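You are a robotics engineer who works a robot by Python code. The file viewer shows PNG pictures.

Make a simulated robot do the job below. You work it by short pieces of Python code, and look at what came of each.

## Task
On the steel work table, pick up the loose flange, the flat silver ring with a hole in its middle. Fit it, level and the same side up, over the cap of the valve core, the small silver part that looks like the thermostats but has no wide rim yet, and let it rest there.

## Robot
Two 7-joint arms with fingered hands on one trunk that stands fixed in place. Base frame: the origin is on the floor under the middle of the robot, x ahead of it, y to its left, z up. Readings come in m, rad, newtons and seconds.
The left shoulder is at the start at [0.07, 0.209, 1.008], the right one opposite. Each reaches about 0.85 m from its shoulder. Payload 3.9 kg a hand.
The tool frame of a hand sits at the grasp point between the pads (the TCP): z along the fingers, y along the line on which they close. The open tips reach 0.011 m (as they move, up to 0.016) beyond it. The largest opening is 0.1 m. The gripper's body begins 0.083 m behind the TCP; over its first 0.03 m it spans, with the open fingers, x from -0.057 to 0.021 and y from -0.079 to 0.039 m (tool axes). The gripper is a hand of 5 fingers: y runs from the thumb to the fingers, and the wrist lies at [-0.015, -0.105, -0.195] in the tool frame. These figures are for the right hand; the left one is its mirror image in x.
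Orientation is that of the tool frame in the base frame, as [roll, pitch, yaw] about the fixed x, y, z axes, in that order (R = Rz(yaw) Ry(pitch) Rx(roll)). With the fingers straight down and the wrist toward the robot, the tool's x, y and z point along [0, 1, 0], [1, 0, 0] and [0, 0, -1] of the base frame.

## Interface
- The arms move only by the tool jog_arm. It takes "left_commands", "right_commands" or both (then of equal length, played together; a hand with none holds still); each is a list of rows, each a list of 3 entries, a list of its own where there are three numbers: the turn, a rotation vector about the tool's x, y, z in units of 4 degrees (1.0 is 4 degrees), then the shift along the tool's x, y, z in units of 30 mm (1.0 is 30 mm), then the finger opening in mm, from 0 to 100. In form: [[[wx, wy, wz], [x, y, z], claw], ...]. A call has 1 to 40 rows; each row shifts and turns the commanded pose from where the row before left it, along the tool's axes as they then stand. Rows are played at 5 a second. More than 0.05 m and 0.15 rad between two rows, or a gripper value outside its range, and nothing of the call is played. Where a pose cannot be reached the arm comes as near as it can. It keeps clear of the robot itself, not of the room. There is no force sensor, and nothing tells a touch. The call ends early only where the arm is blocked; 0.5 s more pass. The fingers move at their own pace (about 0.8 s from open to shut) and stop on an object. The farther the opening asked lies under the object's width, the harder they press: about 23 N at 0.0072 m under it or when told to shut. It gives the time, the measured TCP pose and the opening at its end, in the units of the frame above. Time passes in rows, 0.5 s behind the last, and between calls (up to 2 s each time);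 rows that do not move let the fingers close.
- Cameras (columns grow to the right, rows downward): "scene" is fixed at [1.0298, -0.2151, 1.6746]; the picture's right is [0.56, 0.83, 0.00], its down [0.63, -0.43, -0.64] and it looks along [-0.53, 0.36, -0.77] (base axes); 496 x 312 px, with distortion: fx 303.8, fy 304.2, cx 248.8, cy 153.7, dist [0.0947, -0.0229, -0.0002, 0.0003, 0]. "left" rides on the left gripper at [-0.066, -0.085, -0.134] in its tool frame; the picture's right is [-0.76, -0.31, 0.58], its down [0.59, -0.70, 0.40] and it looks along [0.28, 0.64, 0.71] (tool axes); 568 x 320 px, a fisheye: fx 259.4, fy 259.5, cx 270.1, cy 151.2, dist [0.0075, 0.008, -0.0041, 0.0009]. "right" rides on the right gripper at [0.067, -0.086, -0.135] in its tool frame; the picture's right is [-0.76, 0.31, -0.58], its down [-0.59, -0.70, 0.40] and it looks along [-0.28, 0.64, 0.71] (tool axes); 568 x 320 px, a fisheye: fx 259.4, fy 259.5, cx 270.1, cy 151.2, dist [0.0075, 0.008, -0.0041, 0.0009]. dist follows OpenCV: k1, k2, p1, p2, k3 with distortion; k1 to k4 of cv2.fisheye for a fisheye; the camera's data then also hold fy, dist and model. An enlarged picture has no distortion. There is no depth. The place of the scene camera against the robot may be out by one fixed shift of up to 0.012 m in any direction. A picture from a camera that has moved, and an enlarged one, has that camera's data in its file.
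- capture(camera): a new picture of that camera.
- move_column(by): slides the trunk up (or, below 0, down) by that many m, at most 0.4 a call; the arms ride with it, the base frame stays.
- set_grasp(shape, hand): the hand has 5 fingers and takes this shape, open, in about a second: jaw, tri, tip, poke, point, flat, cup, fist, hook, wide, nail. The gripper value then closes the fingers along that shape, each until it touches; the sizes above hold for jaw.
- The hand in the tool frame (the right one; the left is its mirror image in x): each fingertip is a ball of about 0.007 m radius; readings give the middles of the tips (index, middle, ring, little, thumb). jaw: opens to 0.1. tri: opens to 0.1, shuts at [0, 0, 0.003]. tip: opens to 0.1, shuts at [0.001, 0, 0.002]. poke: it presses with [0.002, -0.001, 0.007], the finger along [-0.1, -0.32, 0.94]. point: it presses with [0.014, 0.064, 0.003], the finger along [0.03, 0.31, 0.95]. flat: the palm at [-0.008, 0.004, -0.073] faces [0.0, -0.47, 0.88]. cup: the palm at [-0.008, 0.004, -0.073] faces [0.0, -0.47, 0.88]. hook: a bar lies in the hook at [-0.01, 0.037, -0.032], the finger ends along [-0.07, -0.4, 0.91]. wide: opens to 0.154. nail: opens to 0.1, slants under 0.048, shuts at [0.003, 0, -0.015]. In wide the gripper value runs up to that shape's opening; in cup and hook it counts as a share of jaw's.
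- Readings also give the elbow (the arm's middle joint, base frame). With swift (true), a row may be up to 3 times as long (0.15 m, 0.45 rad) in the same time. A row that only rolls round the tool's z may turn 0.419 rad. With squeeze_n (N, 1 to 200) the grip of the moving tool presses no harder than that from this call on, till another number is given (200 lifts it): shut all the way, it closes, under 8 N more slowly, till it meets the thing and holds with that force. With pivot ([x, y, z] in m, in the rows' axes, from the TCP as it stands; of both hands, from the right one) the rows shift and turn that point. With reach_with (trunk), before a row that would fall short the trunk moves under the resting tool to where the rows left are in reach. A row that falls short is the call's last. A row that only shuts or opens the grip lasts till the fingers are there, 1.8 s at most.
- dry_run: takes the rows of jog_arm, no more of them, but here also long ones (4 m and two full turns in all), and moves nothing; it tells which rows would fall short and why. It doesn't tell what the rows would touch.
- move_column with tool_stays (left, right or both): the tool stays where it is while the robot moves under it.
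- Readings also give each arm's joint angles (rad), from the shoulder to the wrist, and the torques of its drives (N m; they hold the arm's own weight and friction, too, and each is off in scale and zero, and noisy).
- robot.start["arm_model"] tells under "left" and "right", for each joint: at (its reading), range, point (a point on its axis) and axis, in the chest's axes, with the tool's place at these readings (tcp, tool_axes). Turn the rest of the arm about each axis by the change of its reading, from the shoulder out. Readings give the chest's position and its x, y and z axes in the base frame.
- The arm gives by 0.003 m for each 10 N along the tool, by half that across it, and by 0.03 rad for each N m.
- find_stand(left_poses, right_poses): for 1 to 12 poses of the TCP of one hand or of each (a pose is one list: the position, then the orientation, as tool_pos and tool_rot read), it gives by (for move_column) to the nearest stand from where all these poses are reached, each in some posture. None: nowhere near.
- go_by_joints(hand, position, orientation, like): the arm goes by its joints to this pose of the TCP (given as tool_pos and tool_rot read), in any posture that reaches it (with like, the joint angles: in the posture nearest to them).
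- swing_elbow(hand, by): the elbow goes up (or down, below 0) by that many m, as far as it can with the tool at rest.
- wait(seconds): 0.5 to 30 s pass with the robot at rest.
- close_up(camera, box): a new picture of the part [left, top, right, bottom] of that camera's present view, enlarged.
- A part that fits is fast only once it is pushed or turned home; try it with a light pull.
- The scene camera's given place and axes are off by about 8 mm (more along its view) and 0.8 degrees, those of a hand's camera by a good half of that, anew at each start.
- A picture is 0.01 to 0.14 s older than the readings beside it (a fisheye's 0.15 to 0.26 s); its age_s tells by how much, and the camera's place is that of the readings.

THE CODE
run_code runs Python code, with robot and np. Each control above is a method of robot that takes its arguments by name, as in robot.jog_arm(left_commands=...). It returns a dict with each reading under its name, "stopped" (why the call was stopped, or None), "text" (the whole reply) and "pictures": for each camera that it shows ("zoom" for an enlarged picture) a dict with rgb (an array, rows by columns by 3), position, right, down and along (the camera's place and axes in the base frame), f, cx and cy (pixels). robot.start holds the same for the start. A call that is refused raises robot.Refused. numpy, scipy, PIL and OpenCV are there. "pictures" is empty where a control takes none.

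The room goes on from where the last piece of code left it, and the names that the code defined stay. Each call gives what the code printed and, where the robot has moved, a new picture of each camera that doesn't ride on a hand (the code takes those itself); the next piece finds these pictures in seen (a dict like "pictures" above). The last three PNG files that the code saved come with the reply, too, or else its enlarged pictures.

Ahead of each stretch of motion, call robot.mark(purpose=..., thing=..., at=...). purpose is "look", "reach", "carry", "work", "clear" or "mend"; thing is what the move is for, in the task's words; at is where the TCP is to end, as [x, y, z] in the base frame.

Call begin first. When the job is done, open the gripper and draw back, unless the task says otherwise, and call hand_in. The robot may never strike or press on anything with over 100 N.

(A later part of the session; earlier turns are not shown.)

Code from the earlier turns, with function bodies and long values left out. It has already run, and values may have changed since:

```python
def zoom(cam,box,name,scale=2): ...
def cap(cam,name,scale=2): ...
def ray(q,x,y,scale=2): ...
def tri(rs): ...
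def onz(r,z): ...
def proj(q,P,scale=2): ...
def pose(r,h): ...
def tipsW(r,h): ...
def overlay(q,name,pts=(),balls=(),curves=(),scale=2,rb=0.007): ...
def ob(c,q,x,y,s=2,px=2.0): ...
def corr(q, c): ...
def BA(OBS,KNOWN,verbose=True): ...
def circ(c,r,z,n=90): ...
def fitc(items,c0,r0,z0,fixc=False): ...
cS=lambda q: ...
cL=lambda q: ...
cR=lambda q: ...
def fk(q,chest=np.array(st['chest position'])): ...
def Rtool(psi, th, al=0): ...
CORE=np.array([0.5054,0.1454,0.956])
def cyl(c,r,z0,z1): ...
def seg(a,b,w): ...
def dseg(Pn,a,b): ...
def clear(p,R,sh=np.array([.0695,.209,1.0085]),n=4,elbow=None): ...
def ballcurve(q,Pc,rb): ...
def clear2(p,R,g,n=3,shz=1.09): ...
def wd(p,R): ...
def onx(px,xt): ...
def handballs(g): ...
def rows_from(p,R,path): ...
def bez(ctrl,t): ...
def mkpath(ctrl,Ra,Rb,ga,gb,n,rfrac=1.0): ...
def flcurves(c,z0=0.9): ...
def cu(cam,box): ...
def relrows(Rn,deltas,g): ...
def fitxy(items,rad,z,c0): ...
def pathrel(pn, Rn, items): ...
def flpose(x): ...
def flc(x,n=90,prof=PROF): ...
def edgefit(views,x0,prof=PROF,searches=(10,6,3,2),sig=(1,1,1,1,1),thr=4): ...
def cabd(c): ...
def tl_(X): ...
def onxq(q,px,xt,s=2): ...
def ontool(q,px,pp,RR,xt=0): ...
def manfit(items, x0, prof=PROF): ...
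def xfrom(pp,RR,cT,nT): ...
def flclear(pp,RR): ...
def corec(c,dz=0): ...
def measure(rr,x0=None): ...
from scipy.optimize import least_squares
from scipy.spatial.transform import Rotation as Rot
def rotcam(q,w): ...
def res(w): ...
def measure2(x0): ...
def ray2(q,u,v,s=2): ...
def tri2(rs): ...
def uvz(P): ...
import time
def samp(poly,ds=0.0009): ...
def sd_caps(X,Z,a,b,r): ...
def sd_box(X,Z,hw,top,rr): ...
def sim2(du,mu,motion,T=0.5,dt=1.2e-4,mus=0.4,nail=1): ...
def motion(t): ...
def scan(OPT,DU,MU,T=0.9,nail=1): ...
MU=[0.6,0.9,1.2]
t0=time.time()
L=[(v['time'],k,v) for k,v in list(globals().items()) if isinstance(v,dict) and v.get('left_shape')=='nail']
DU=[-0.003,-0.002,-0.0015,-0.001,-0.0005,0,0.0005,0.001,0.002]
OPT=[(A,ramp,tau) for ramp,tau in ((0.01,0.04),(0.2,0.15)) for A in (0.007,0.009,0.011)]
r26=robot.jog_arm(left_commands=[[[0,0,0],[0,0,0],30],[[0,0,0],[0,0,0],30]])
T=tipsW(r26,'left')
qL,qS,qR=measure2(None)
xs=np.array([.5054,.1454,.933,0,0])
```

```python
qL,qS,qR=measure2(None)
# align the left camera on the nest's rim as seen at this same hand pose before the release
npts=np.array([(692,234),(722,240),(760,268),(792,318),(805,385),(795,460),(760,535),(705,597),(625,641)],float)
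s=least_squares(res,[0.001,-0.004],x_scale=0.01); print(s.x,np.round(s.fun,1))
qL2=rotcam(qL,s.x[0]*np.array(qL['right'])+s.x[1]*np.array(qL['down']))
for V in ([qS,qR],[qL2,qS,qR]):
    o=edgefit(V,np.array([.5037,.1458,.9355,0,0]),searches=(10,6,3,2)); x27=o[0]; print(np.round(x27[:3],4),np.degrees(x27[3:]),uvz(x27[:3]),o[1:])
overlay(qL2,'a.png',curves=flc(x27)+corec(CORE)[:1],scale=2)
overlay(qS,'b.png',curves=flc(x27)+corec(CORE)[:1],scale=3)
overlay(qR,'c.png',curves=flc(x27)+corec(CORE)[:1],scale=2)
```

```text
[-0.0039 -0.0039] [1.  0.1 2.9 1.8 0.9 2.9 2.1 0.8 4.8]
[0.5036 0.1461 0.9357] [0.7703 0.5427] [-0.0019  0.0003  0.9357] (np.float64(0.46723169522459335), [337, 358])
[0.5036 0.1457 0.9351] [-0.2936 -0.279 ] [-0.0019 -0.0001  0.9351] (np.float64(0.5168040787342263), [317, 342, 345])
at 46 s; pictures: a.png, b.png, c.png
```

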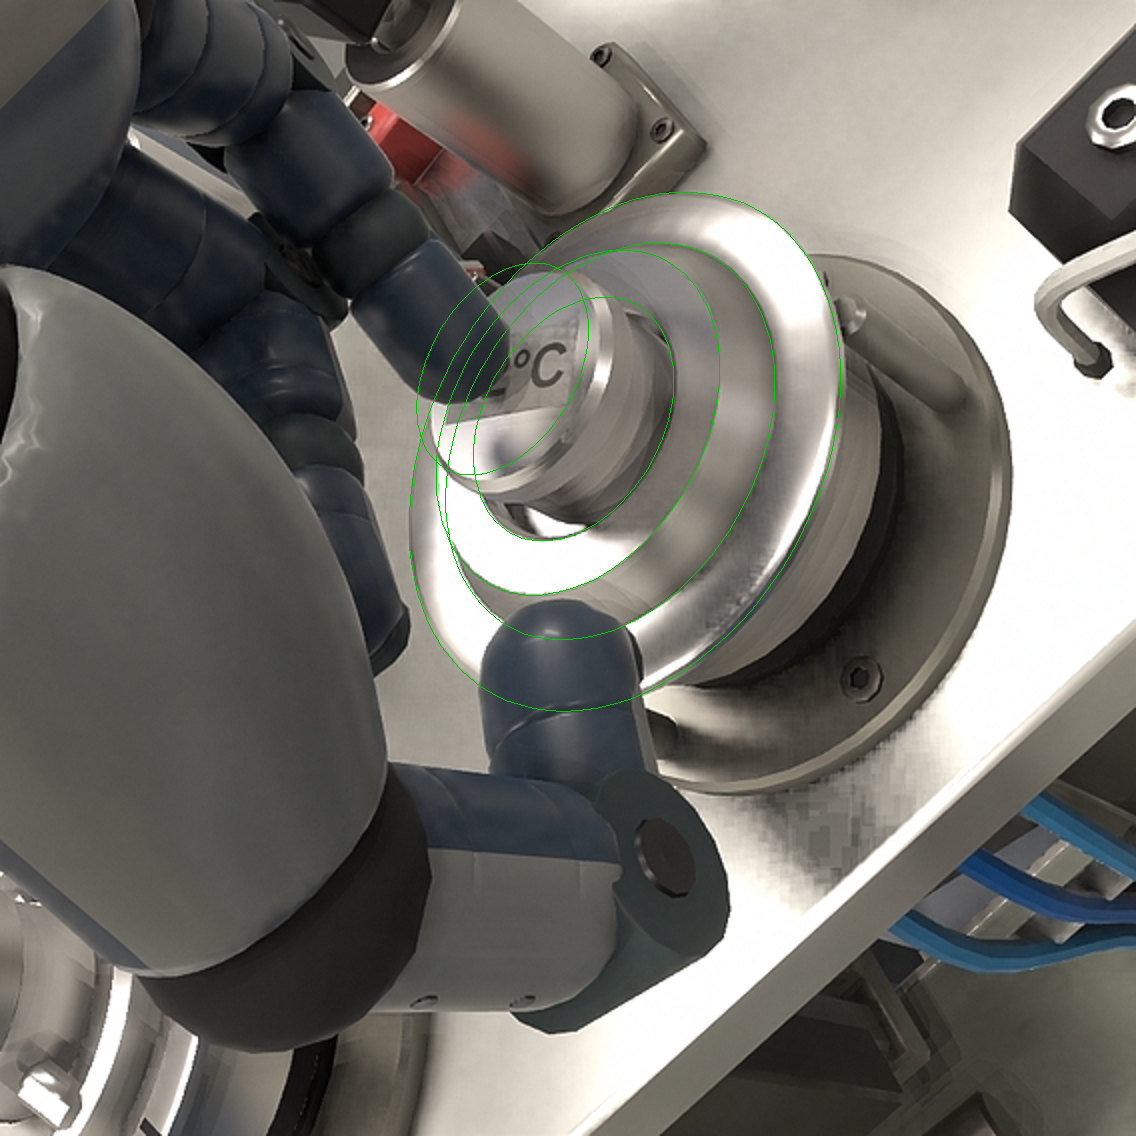

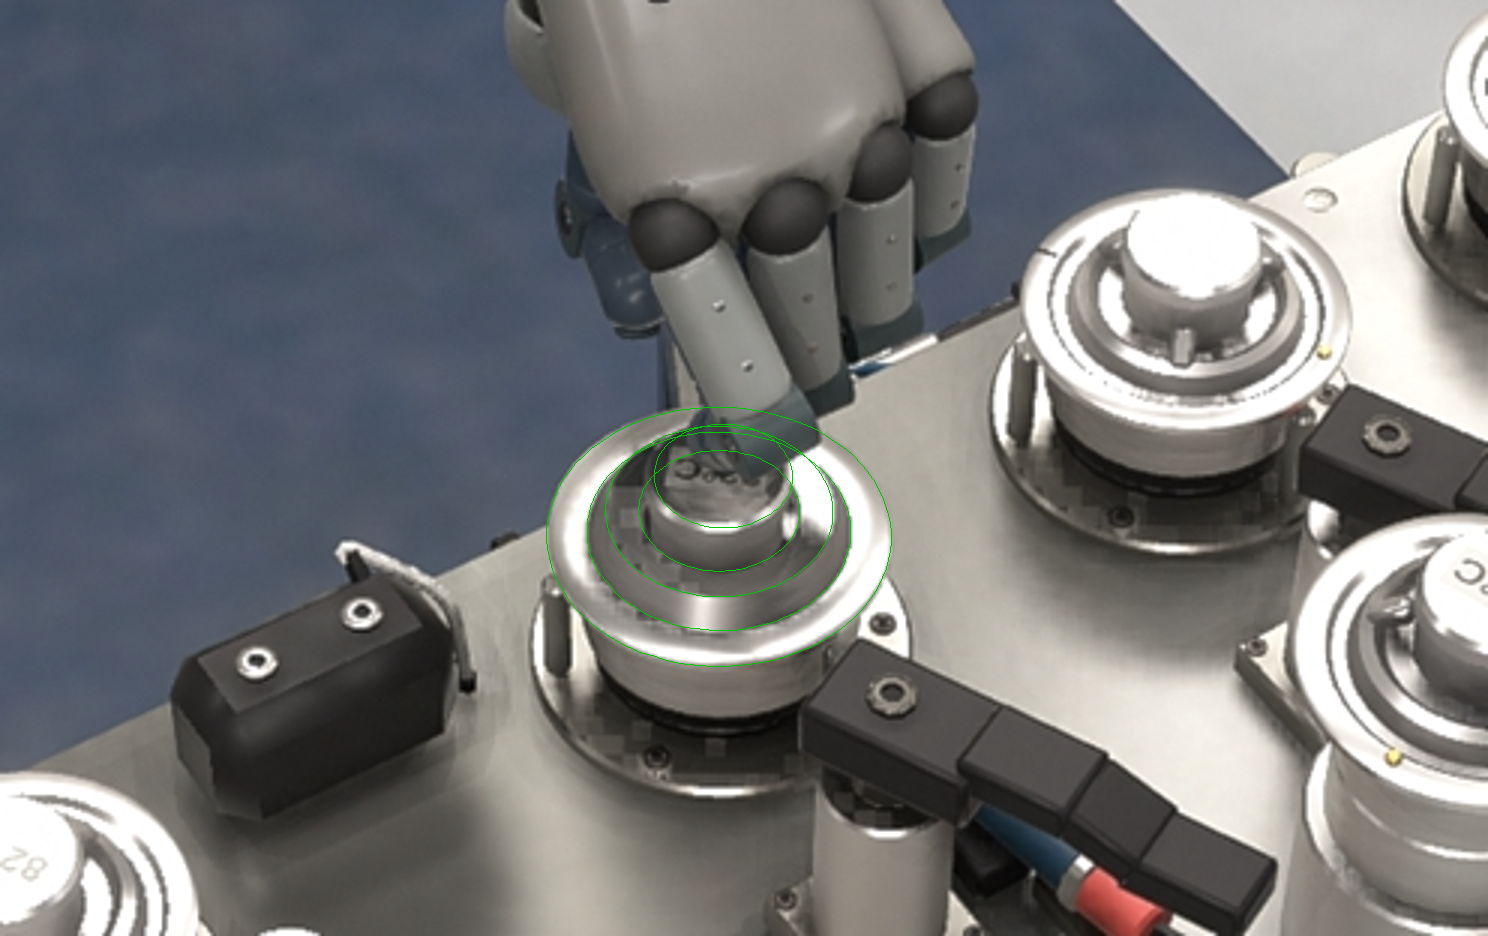

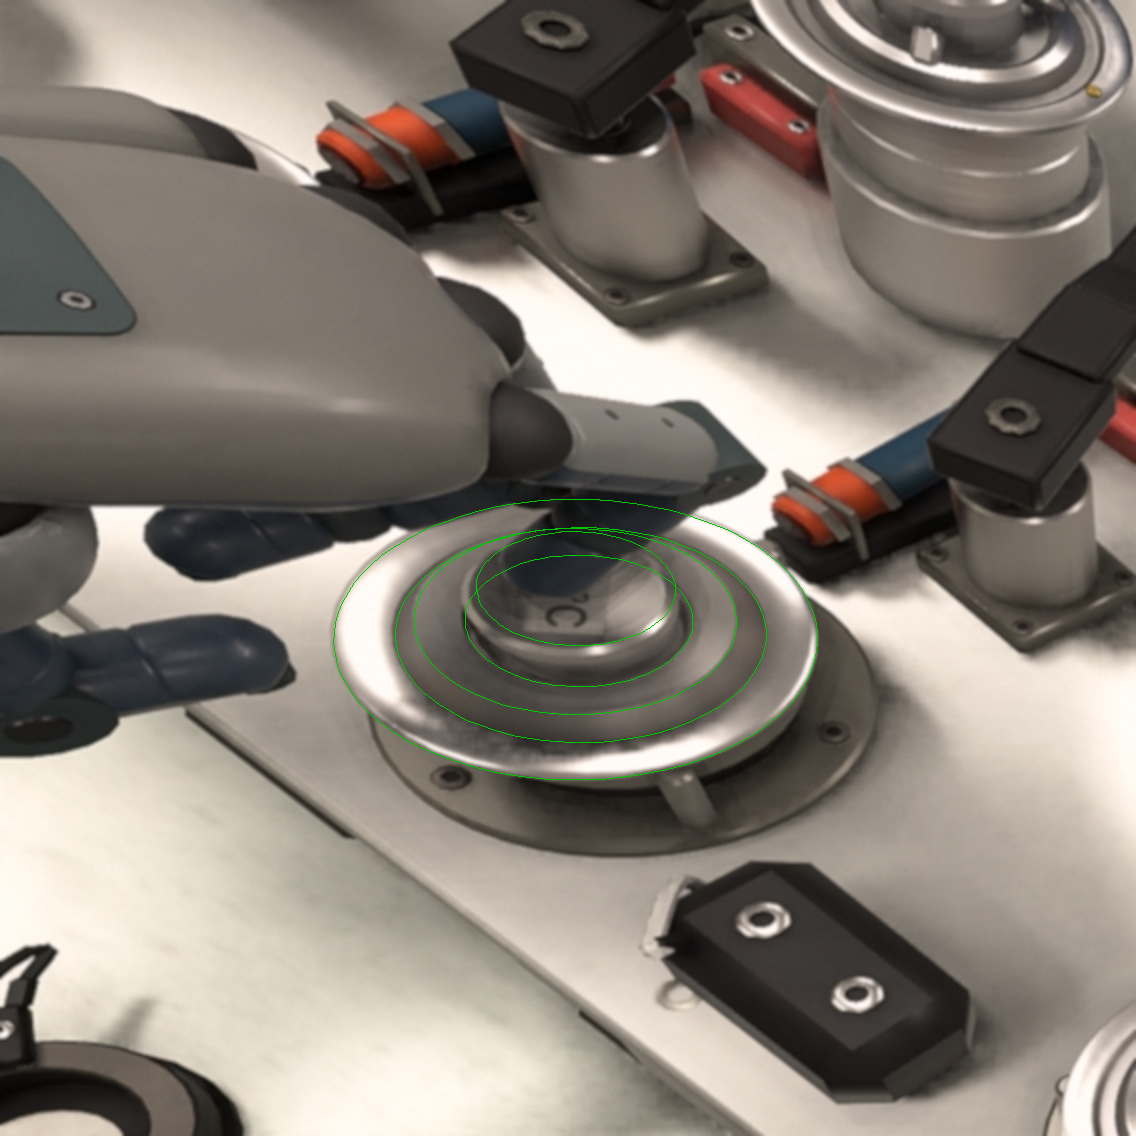

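```python
p=np.array(r26['left_tool_pos']); R=Rot.from_euler('xyz',r26['left_tool_rot']).as_matrix()
E=np.array([0.43,0.175,1.11]); Cc=p+[0,0,0.125]
n=8; s=np.linspace(0,1,n+1); s=3*s**2-2*s**3
P=np.array([(1-a)**2*p+2*a*(1-a)*Cc+a*a*E for a in s])
grip=[30,30,45,70,100,100,100,100]
rows=[[[0,0,0],list(map(float,R.T@(P[i+1]-P[i])/0.03)),grip[i]] for i in range(n)]
print(np.round(P,3), np.round(np.linalg.norm(np.diff(P,axis=0),axis=1),3))
d=robot.dry_run(left_commands=rows); print(d['text'][:400])
```

```text
[[0.484 0.154 0.951]
 [0.484 0.154 0.962]
 [0.483 0.154 0.988]
 [0.479 0.156 1.021]
 [0.471 0.159 1.053]
 [0.459 0.164 1.08 ]
 [0.446 0.169 1.097]
 [0.435 0.173 1.107]
 [0.43  0.175 1.11 ]] [0.011 0.026 0.033 0.033 0.029 0.023 0.015 0.006]
every row is in reach
left fingertips at the last pose, as now bent (base frame): [[0.45, 0.169, 1.125], [0.417, 0.186, 1.141], [0.416, 0.202, 1.15], [0.417, 0.21, 1.159], [0.406, 0.178, 1.123]]
at 46 s; pictures: scene
```

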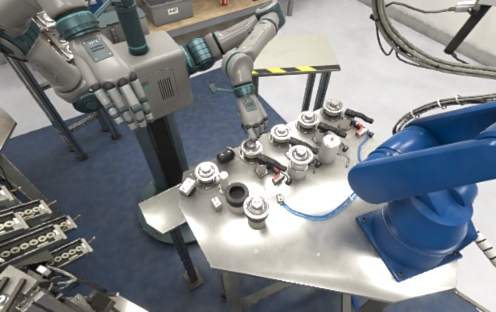

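```python
robot.mark(purpose='clear',thing='flange',at=[0.43,0.175,1.11])
r28=robot.jog_arm(left_commands=rows)
print(r28['stopped'],r28['text'][:200])
qS=cS(cu('scene',[218,112,288,172])); qR=cR(cu('right',[10,90,90,160]))
o=edgefit([qS,qR],x27,searches=(6,3,2)); x28=o[0]; print(np.round(x28[:3],4),np.degrees(x28[3:]),o[1:])
overlay(qS,'b.png',curves=[],scale=3)
overlay(qR,'c.png',curves=[],scale=2)
from PIL import Image
a=Image.fromarray(robot.start['pictures']['scene']['rgb']).crop((165,85,385,240)).resize((880,620),Image.LANCZOS)
b=Image.fromarray(robot.capture(camera='scene')['pictures']['scene']['rgb']).crop((165,85,385,240)).resize((880,620),Image.LANCZOS)
im=Image.new('RGB',(880,1240)); im.paste(a,(0,0)); im.paste(b,(0,620)); im.save('a.png')
```

```text
None time: 48.2
left_tool_pos: [0.43, 0.1746, 1.1108]
left_tool_rot: [3.07, -0.038, 1.364]
left_finger_gap: 0.0981
left_shape: nail
left_fingertips: [[-0.0011, 0.0551, -0.0011], [0.0069, -0.0123, -0.0315],
[0.5033 0.1461 0.9354] [0.7387 0.8977] (np.float64(0.26178481107003637), [411, 447])
at 48 s; pictures: scene, b.png, c.png, a.png
```

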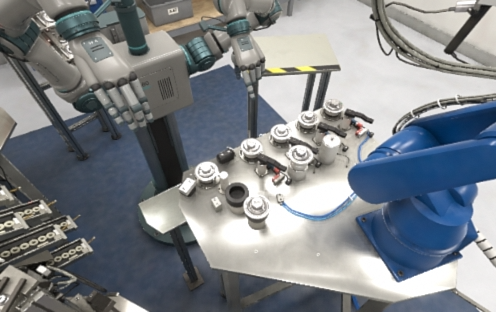

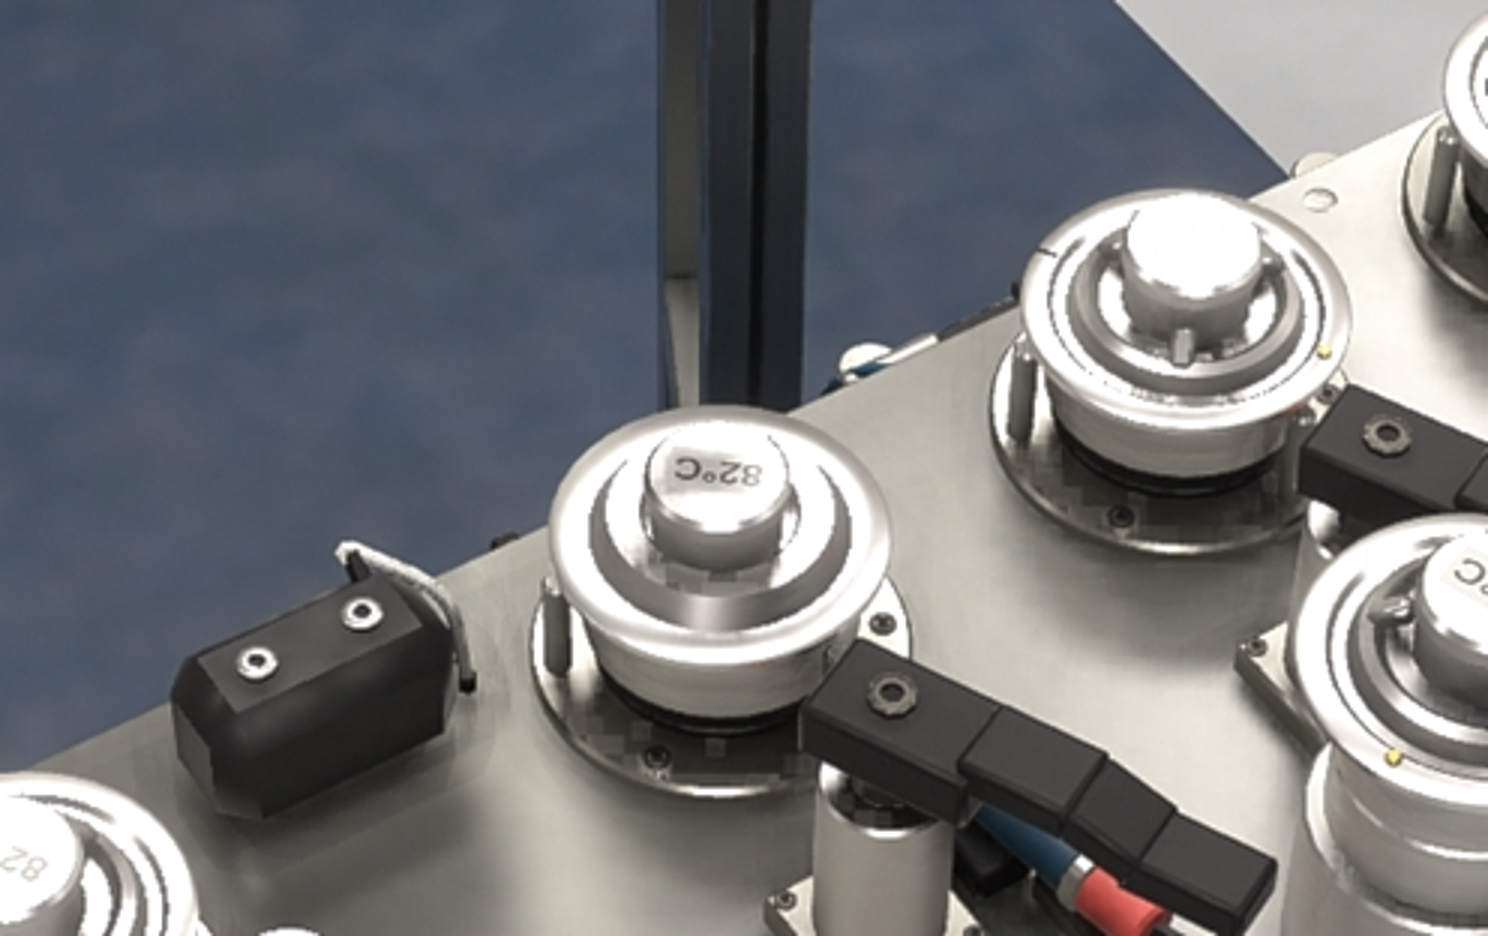

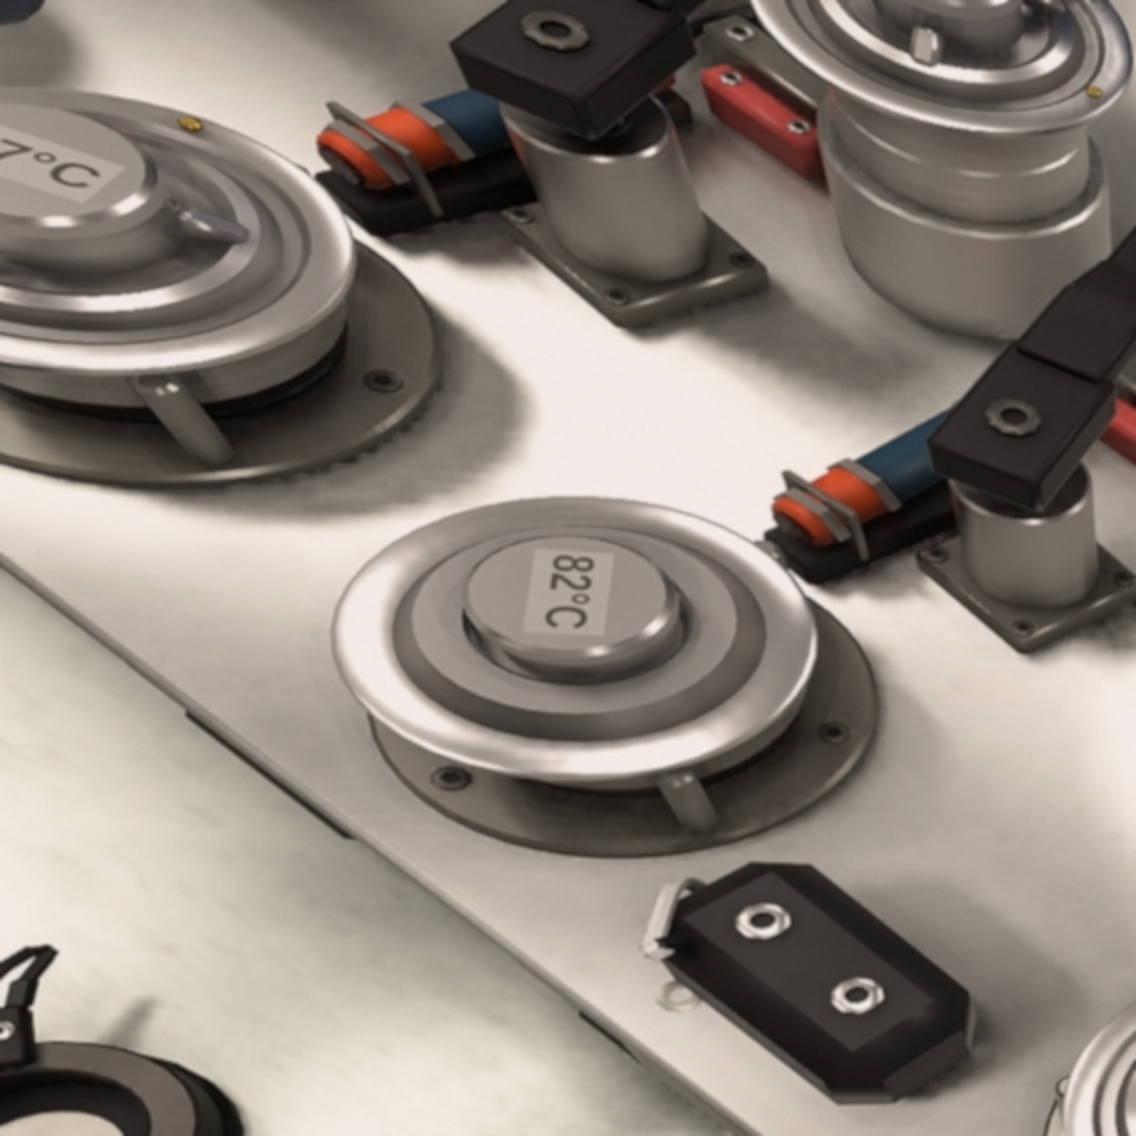

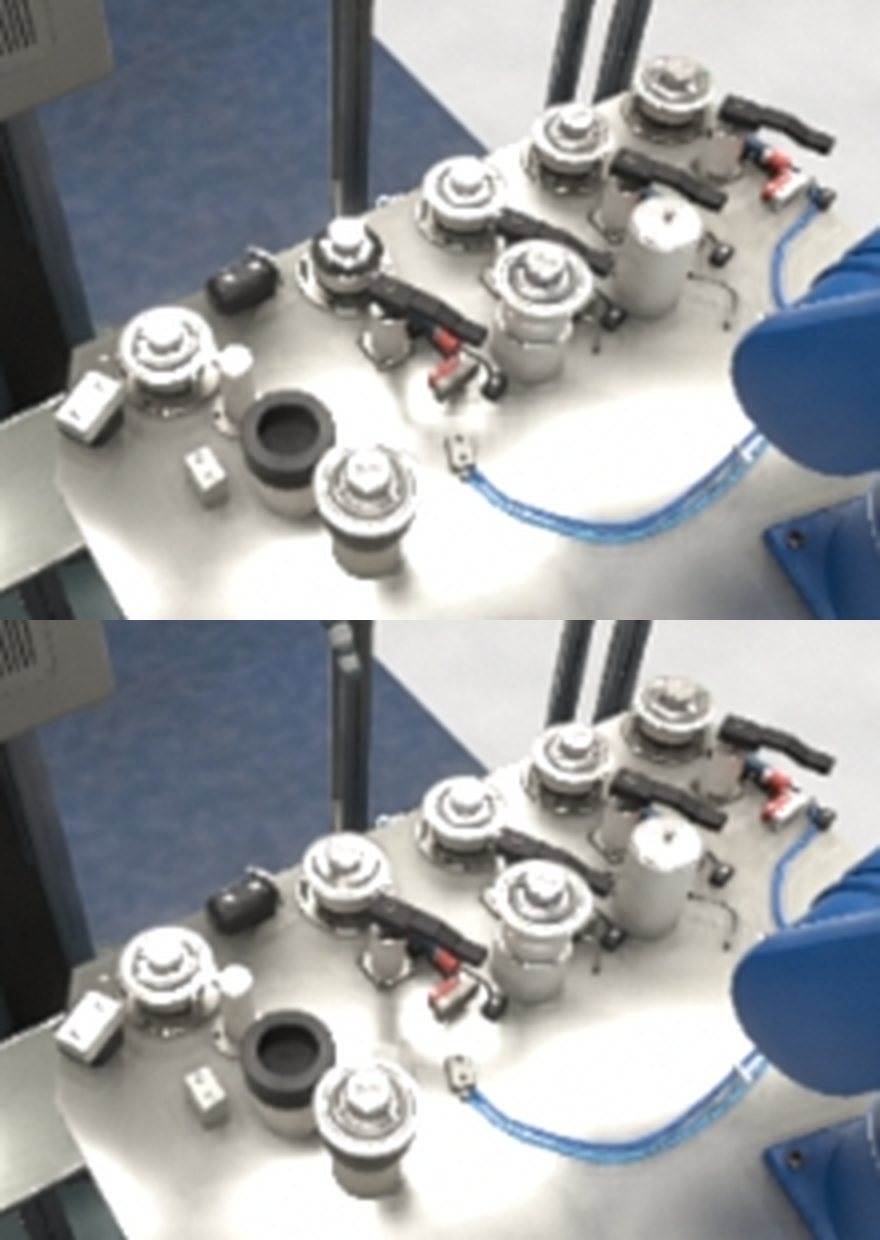

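Request:
hand_in()

```text
Handed in.
```

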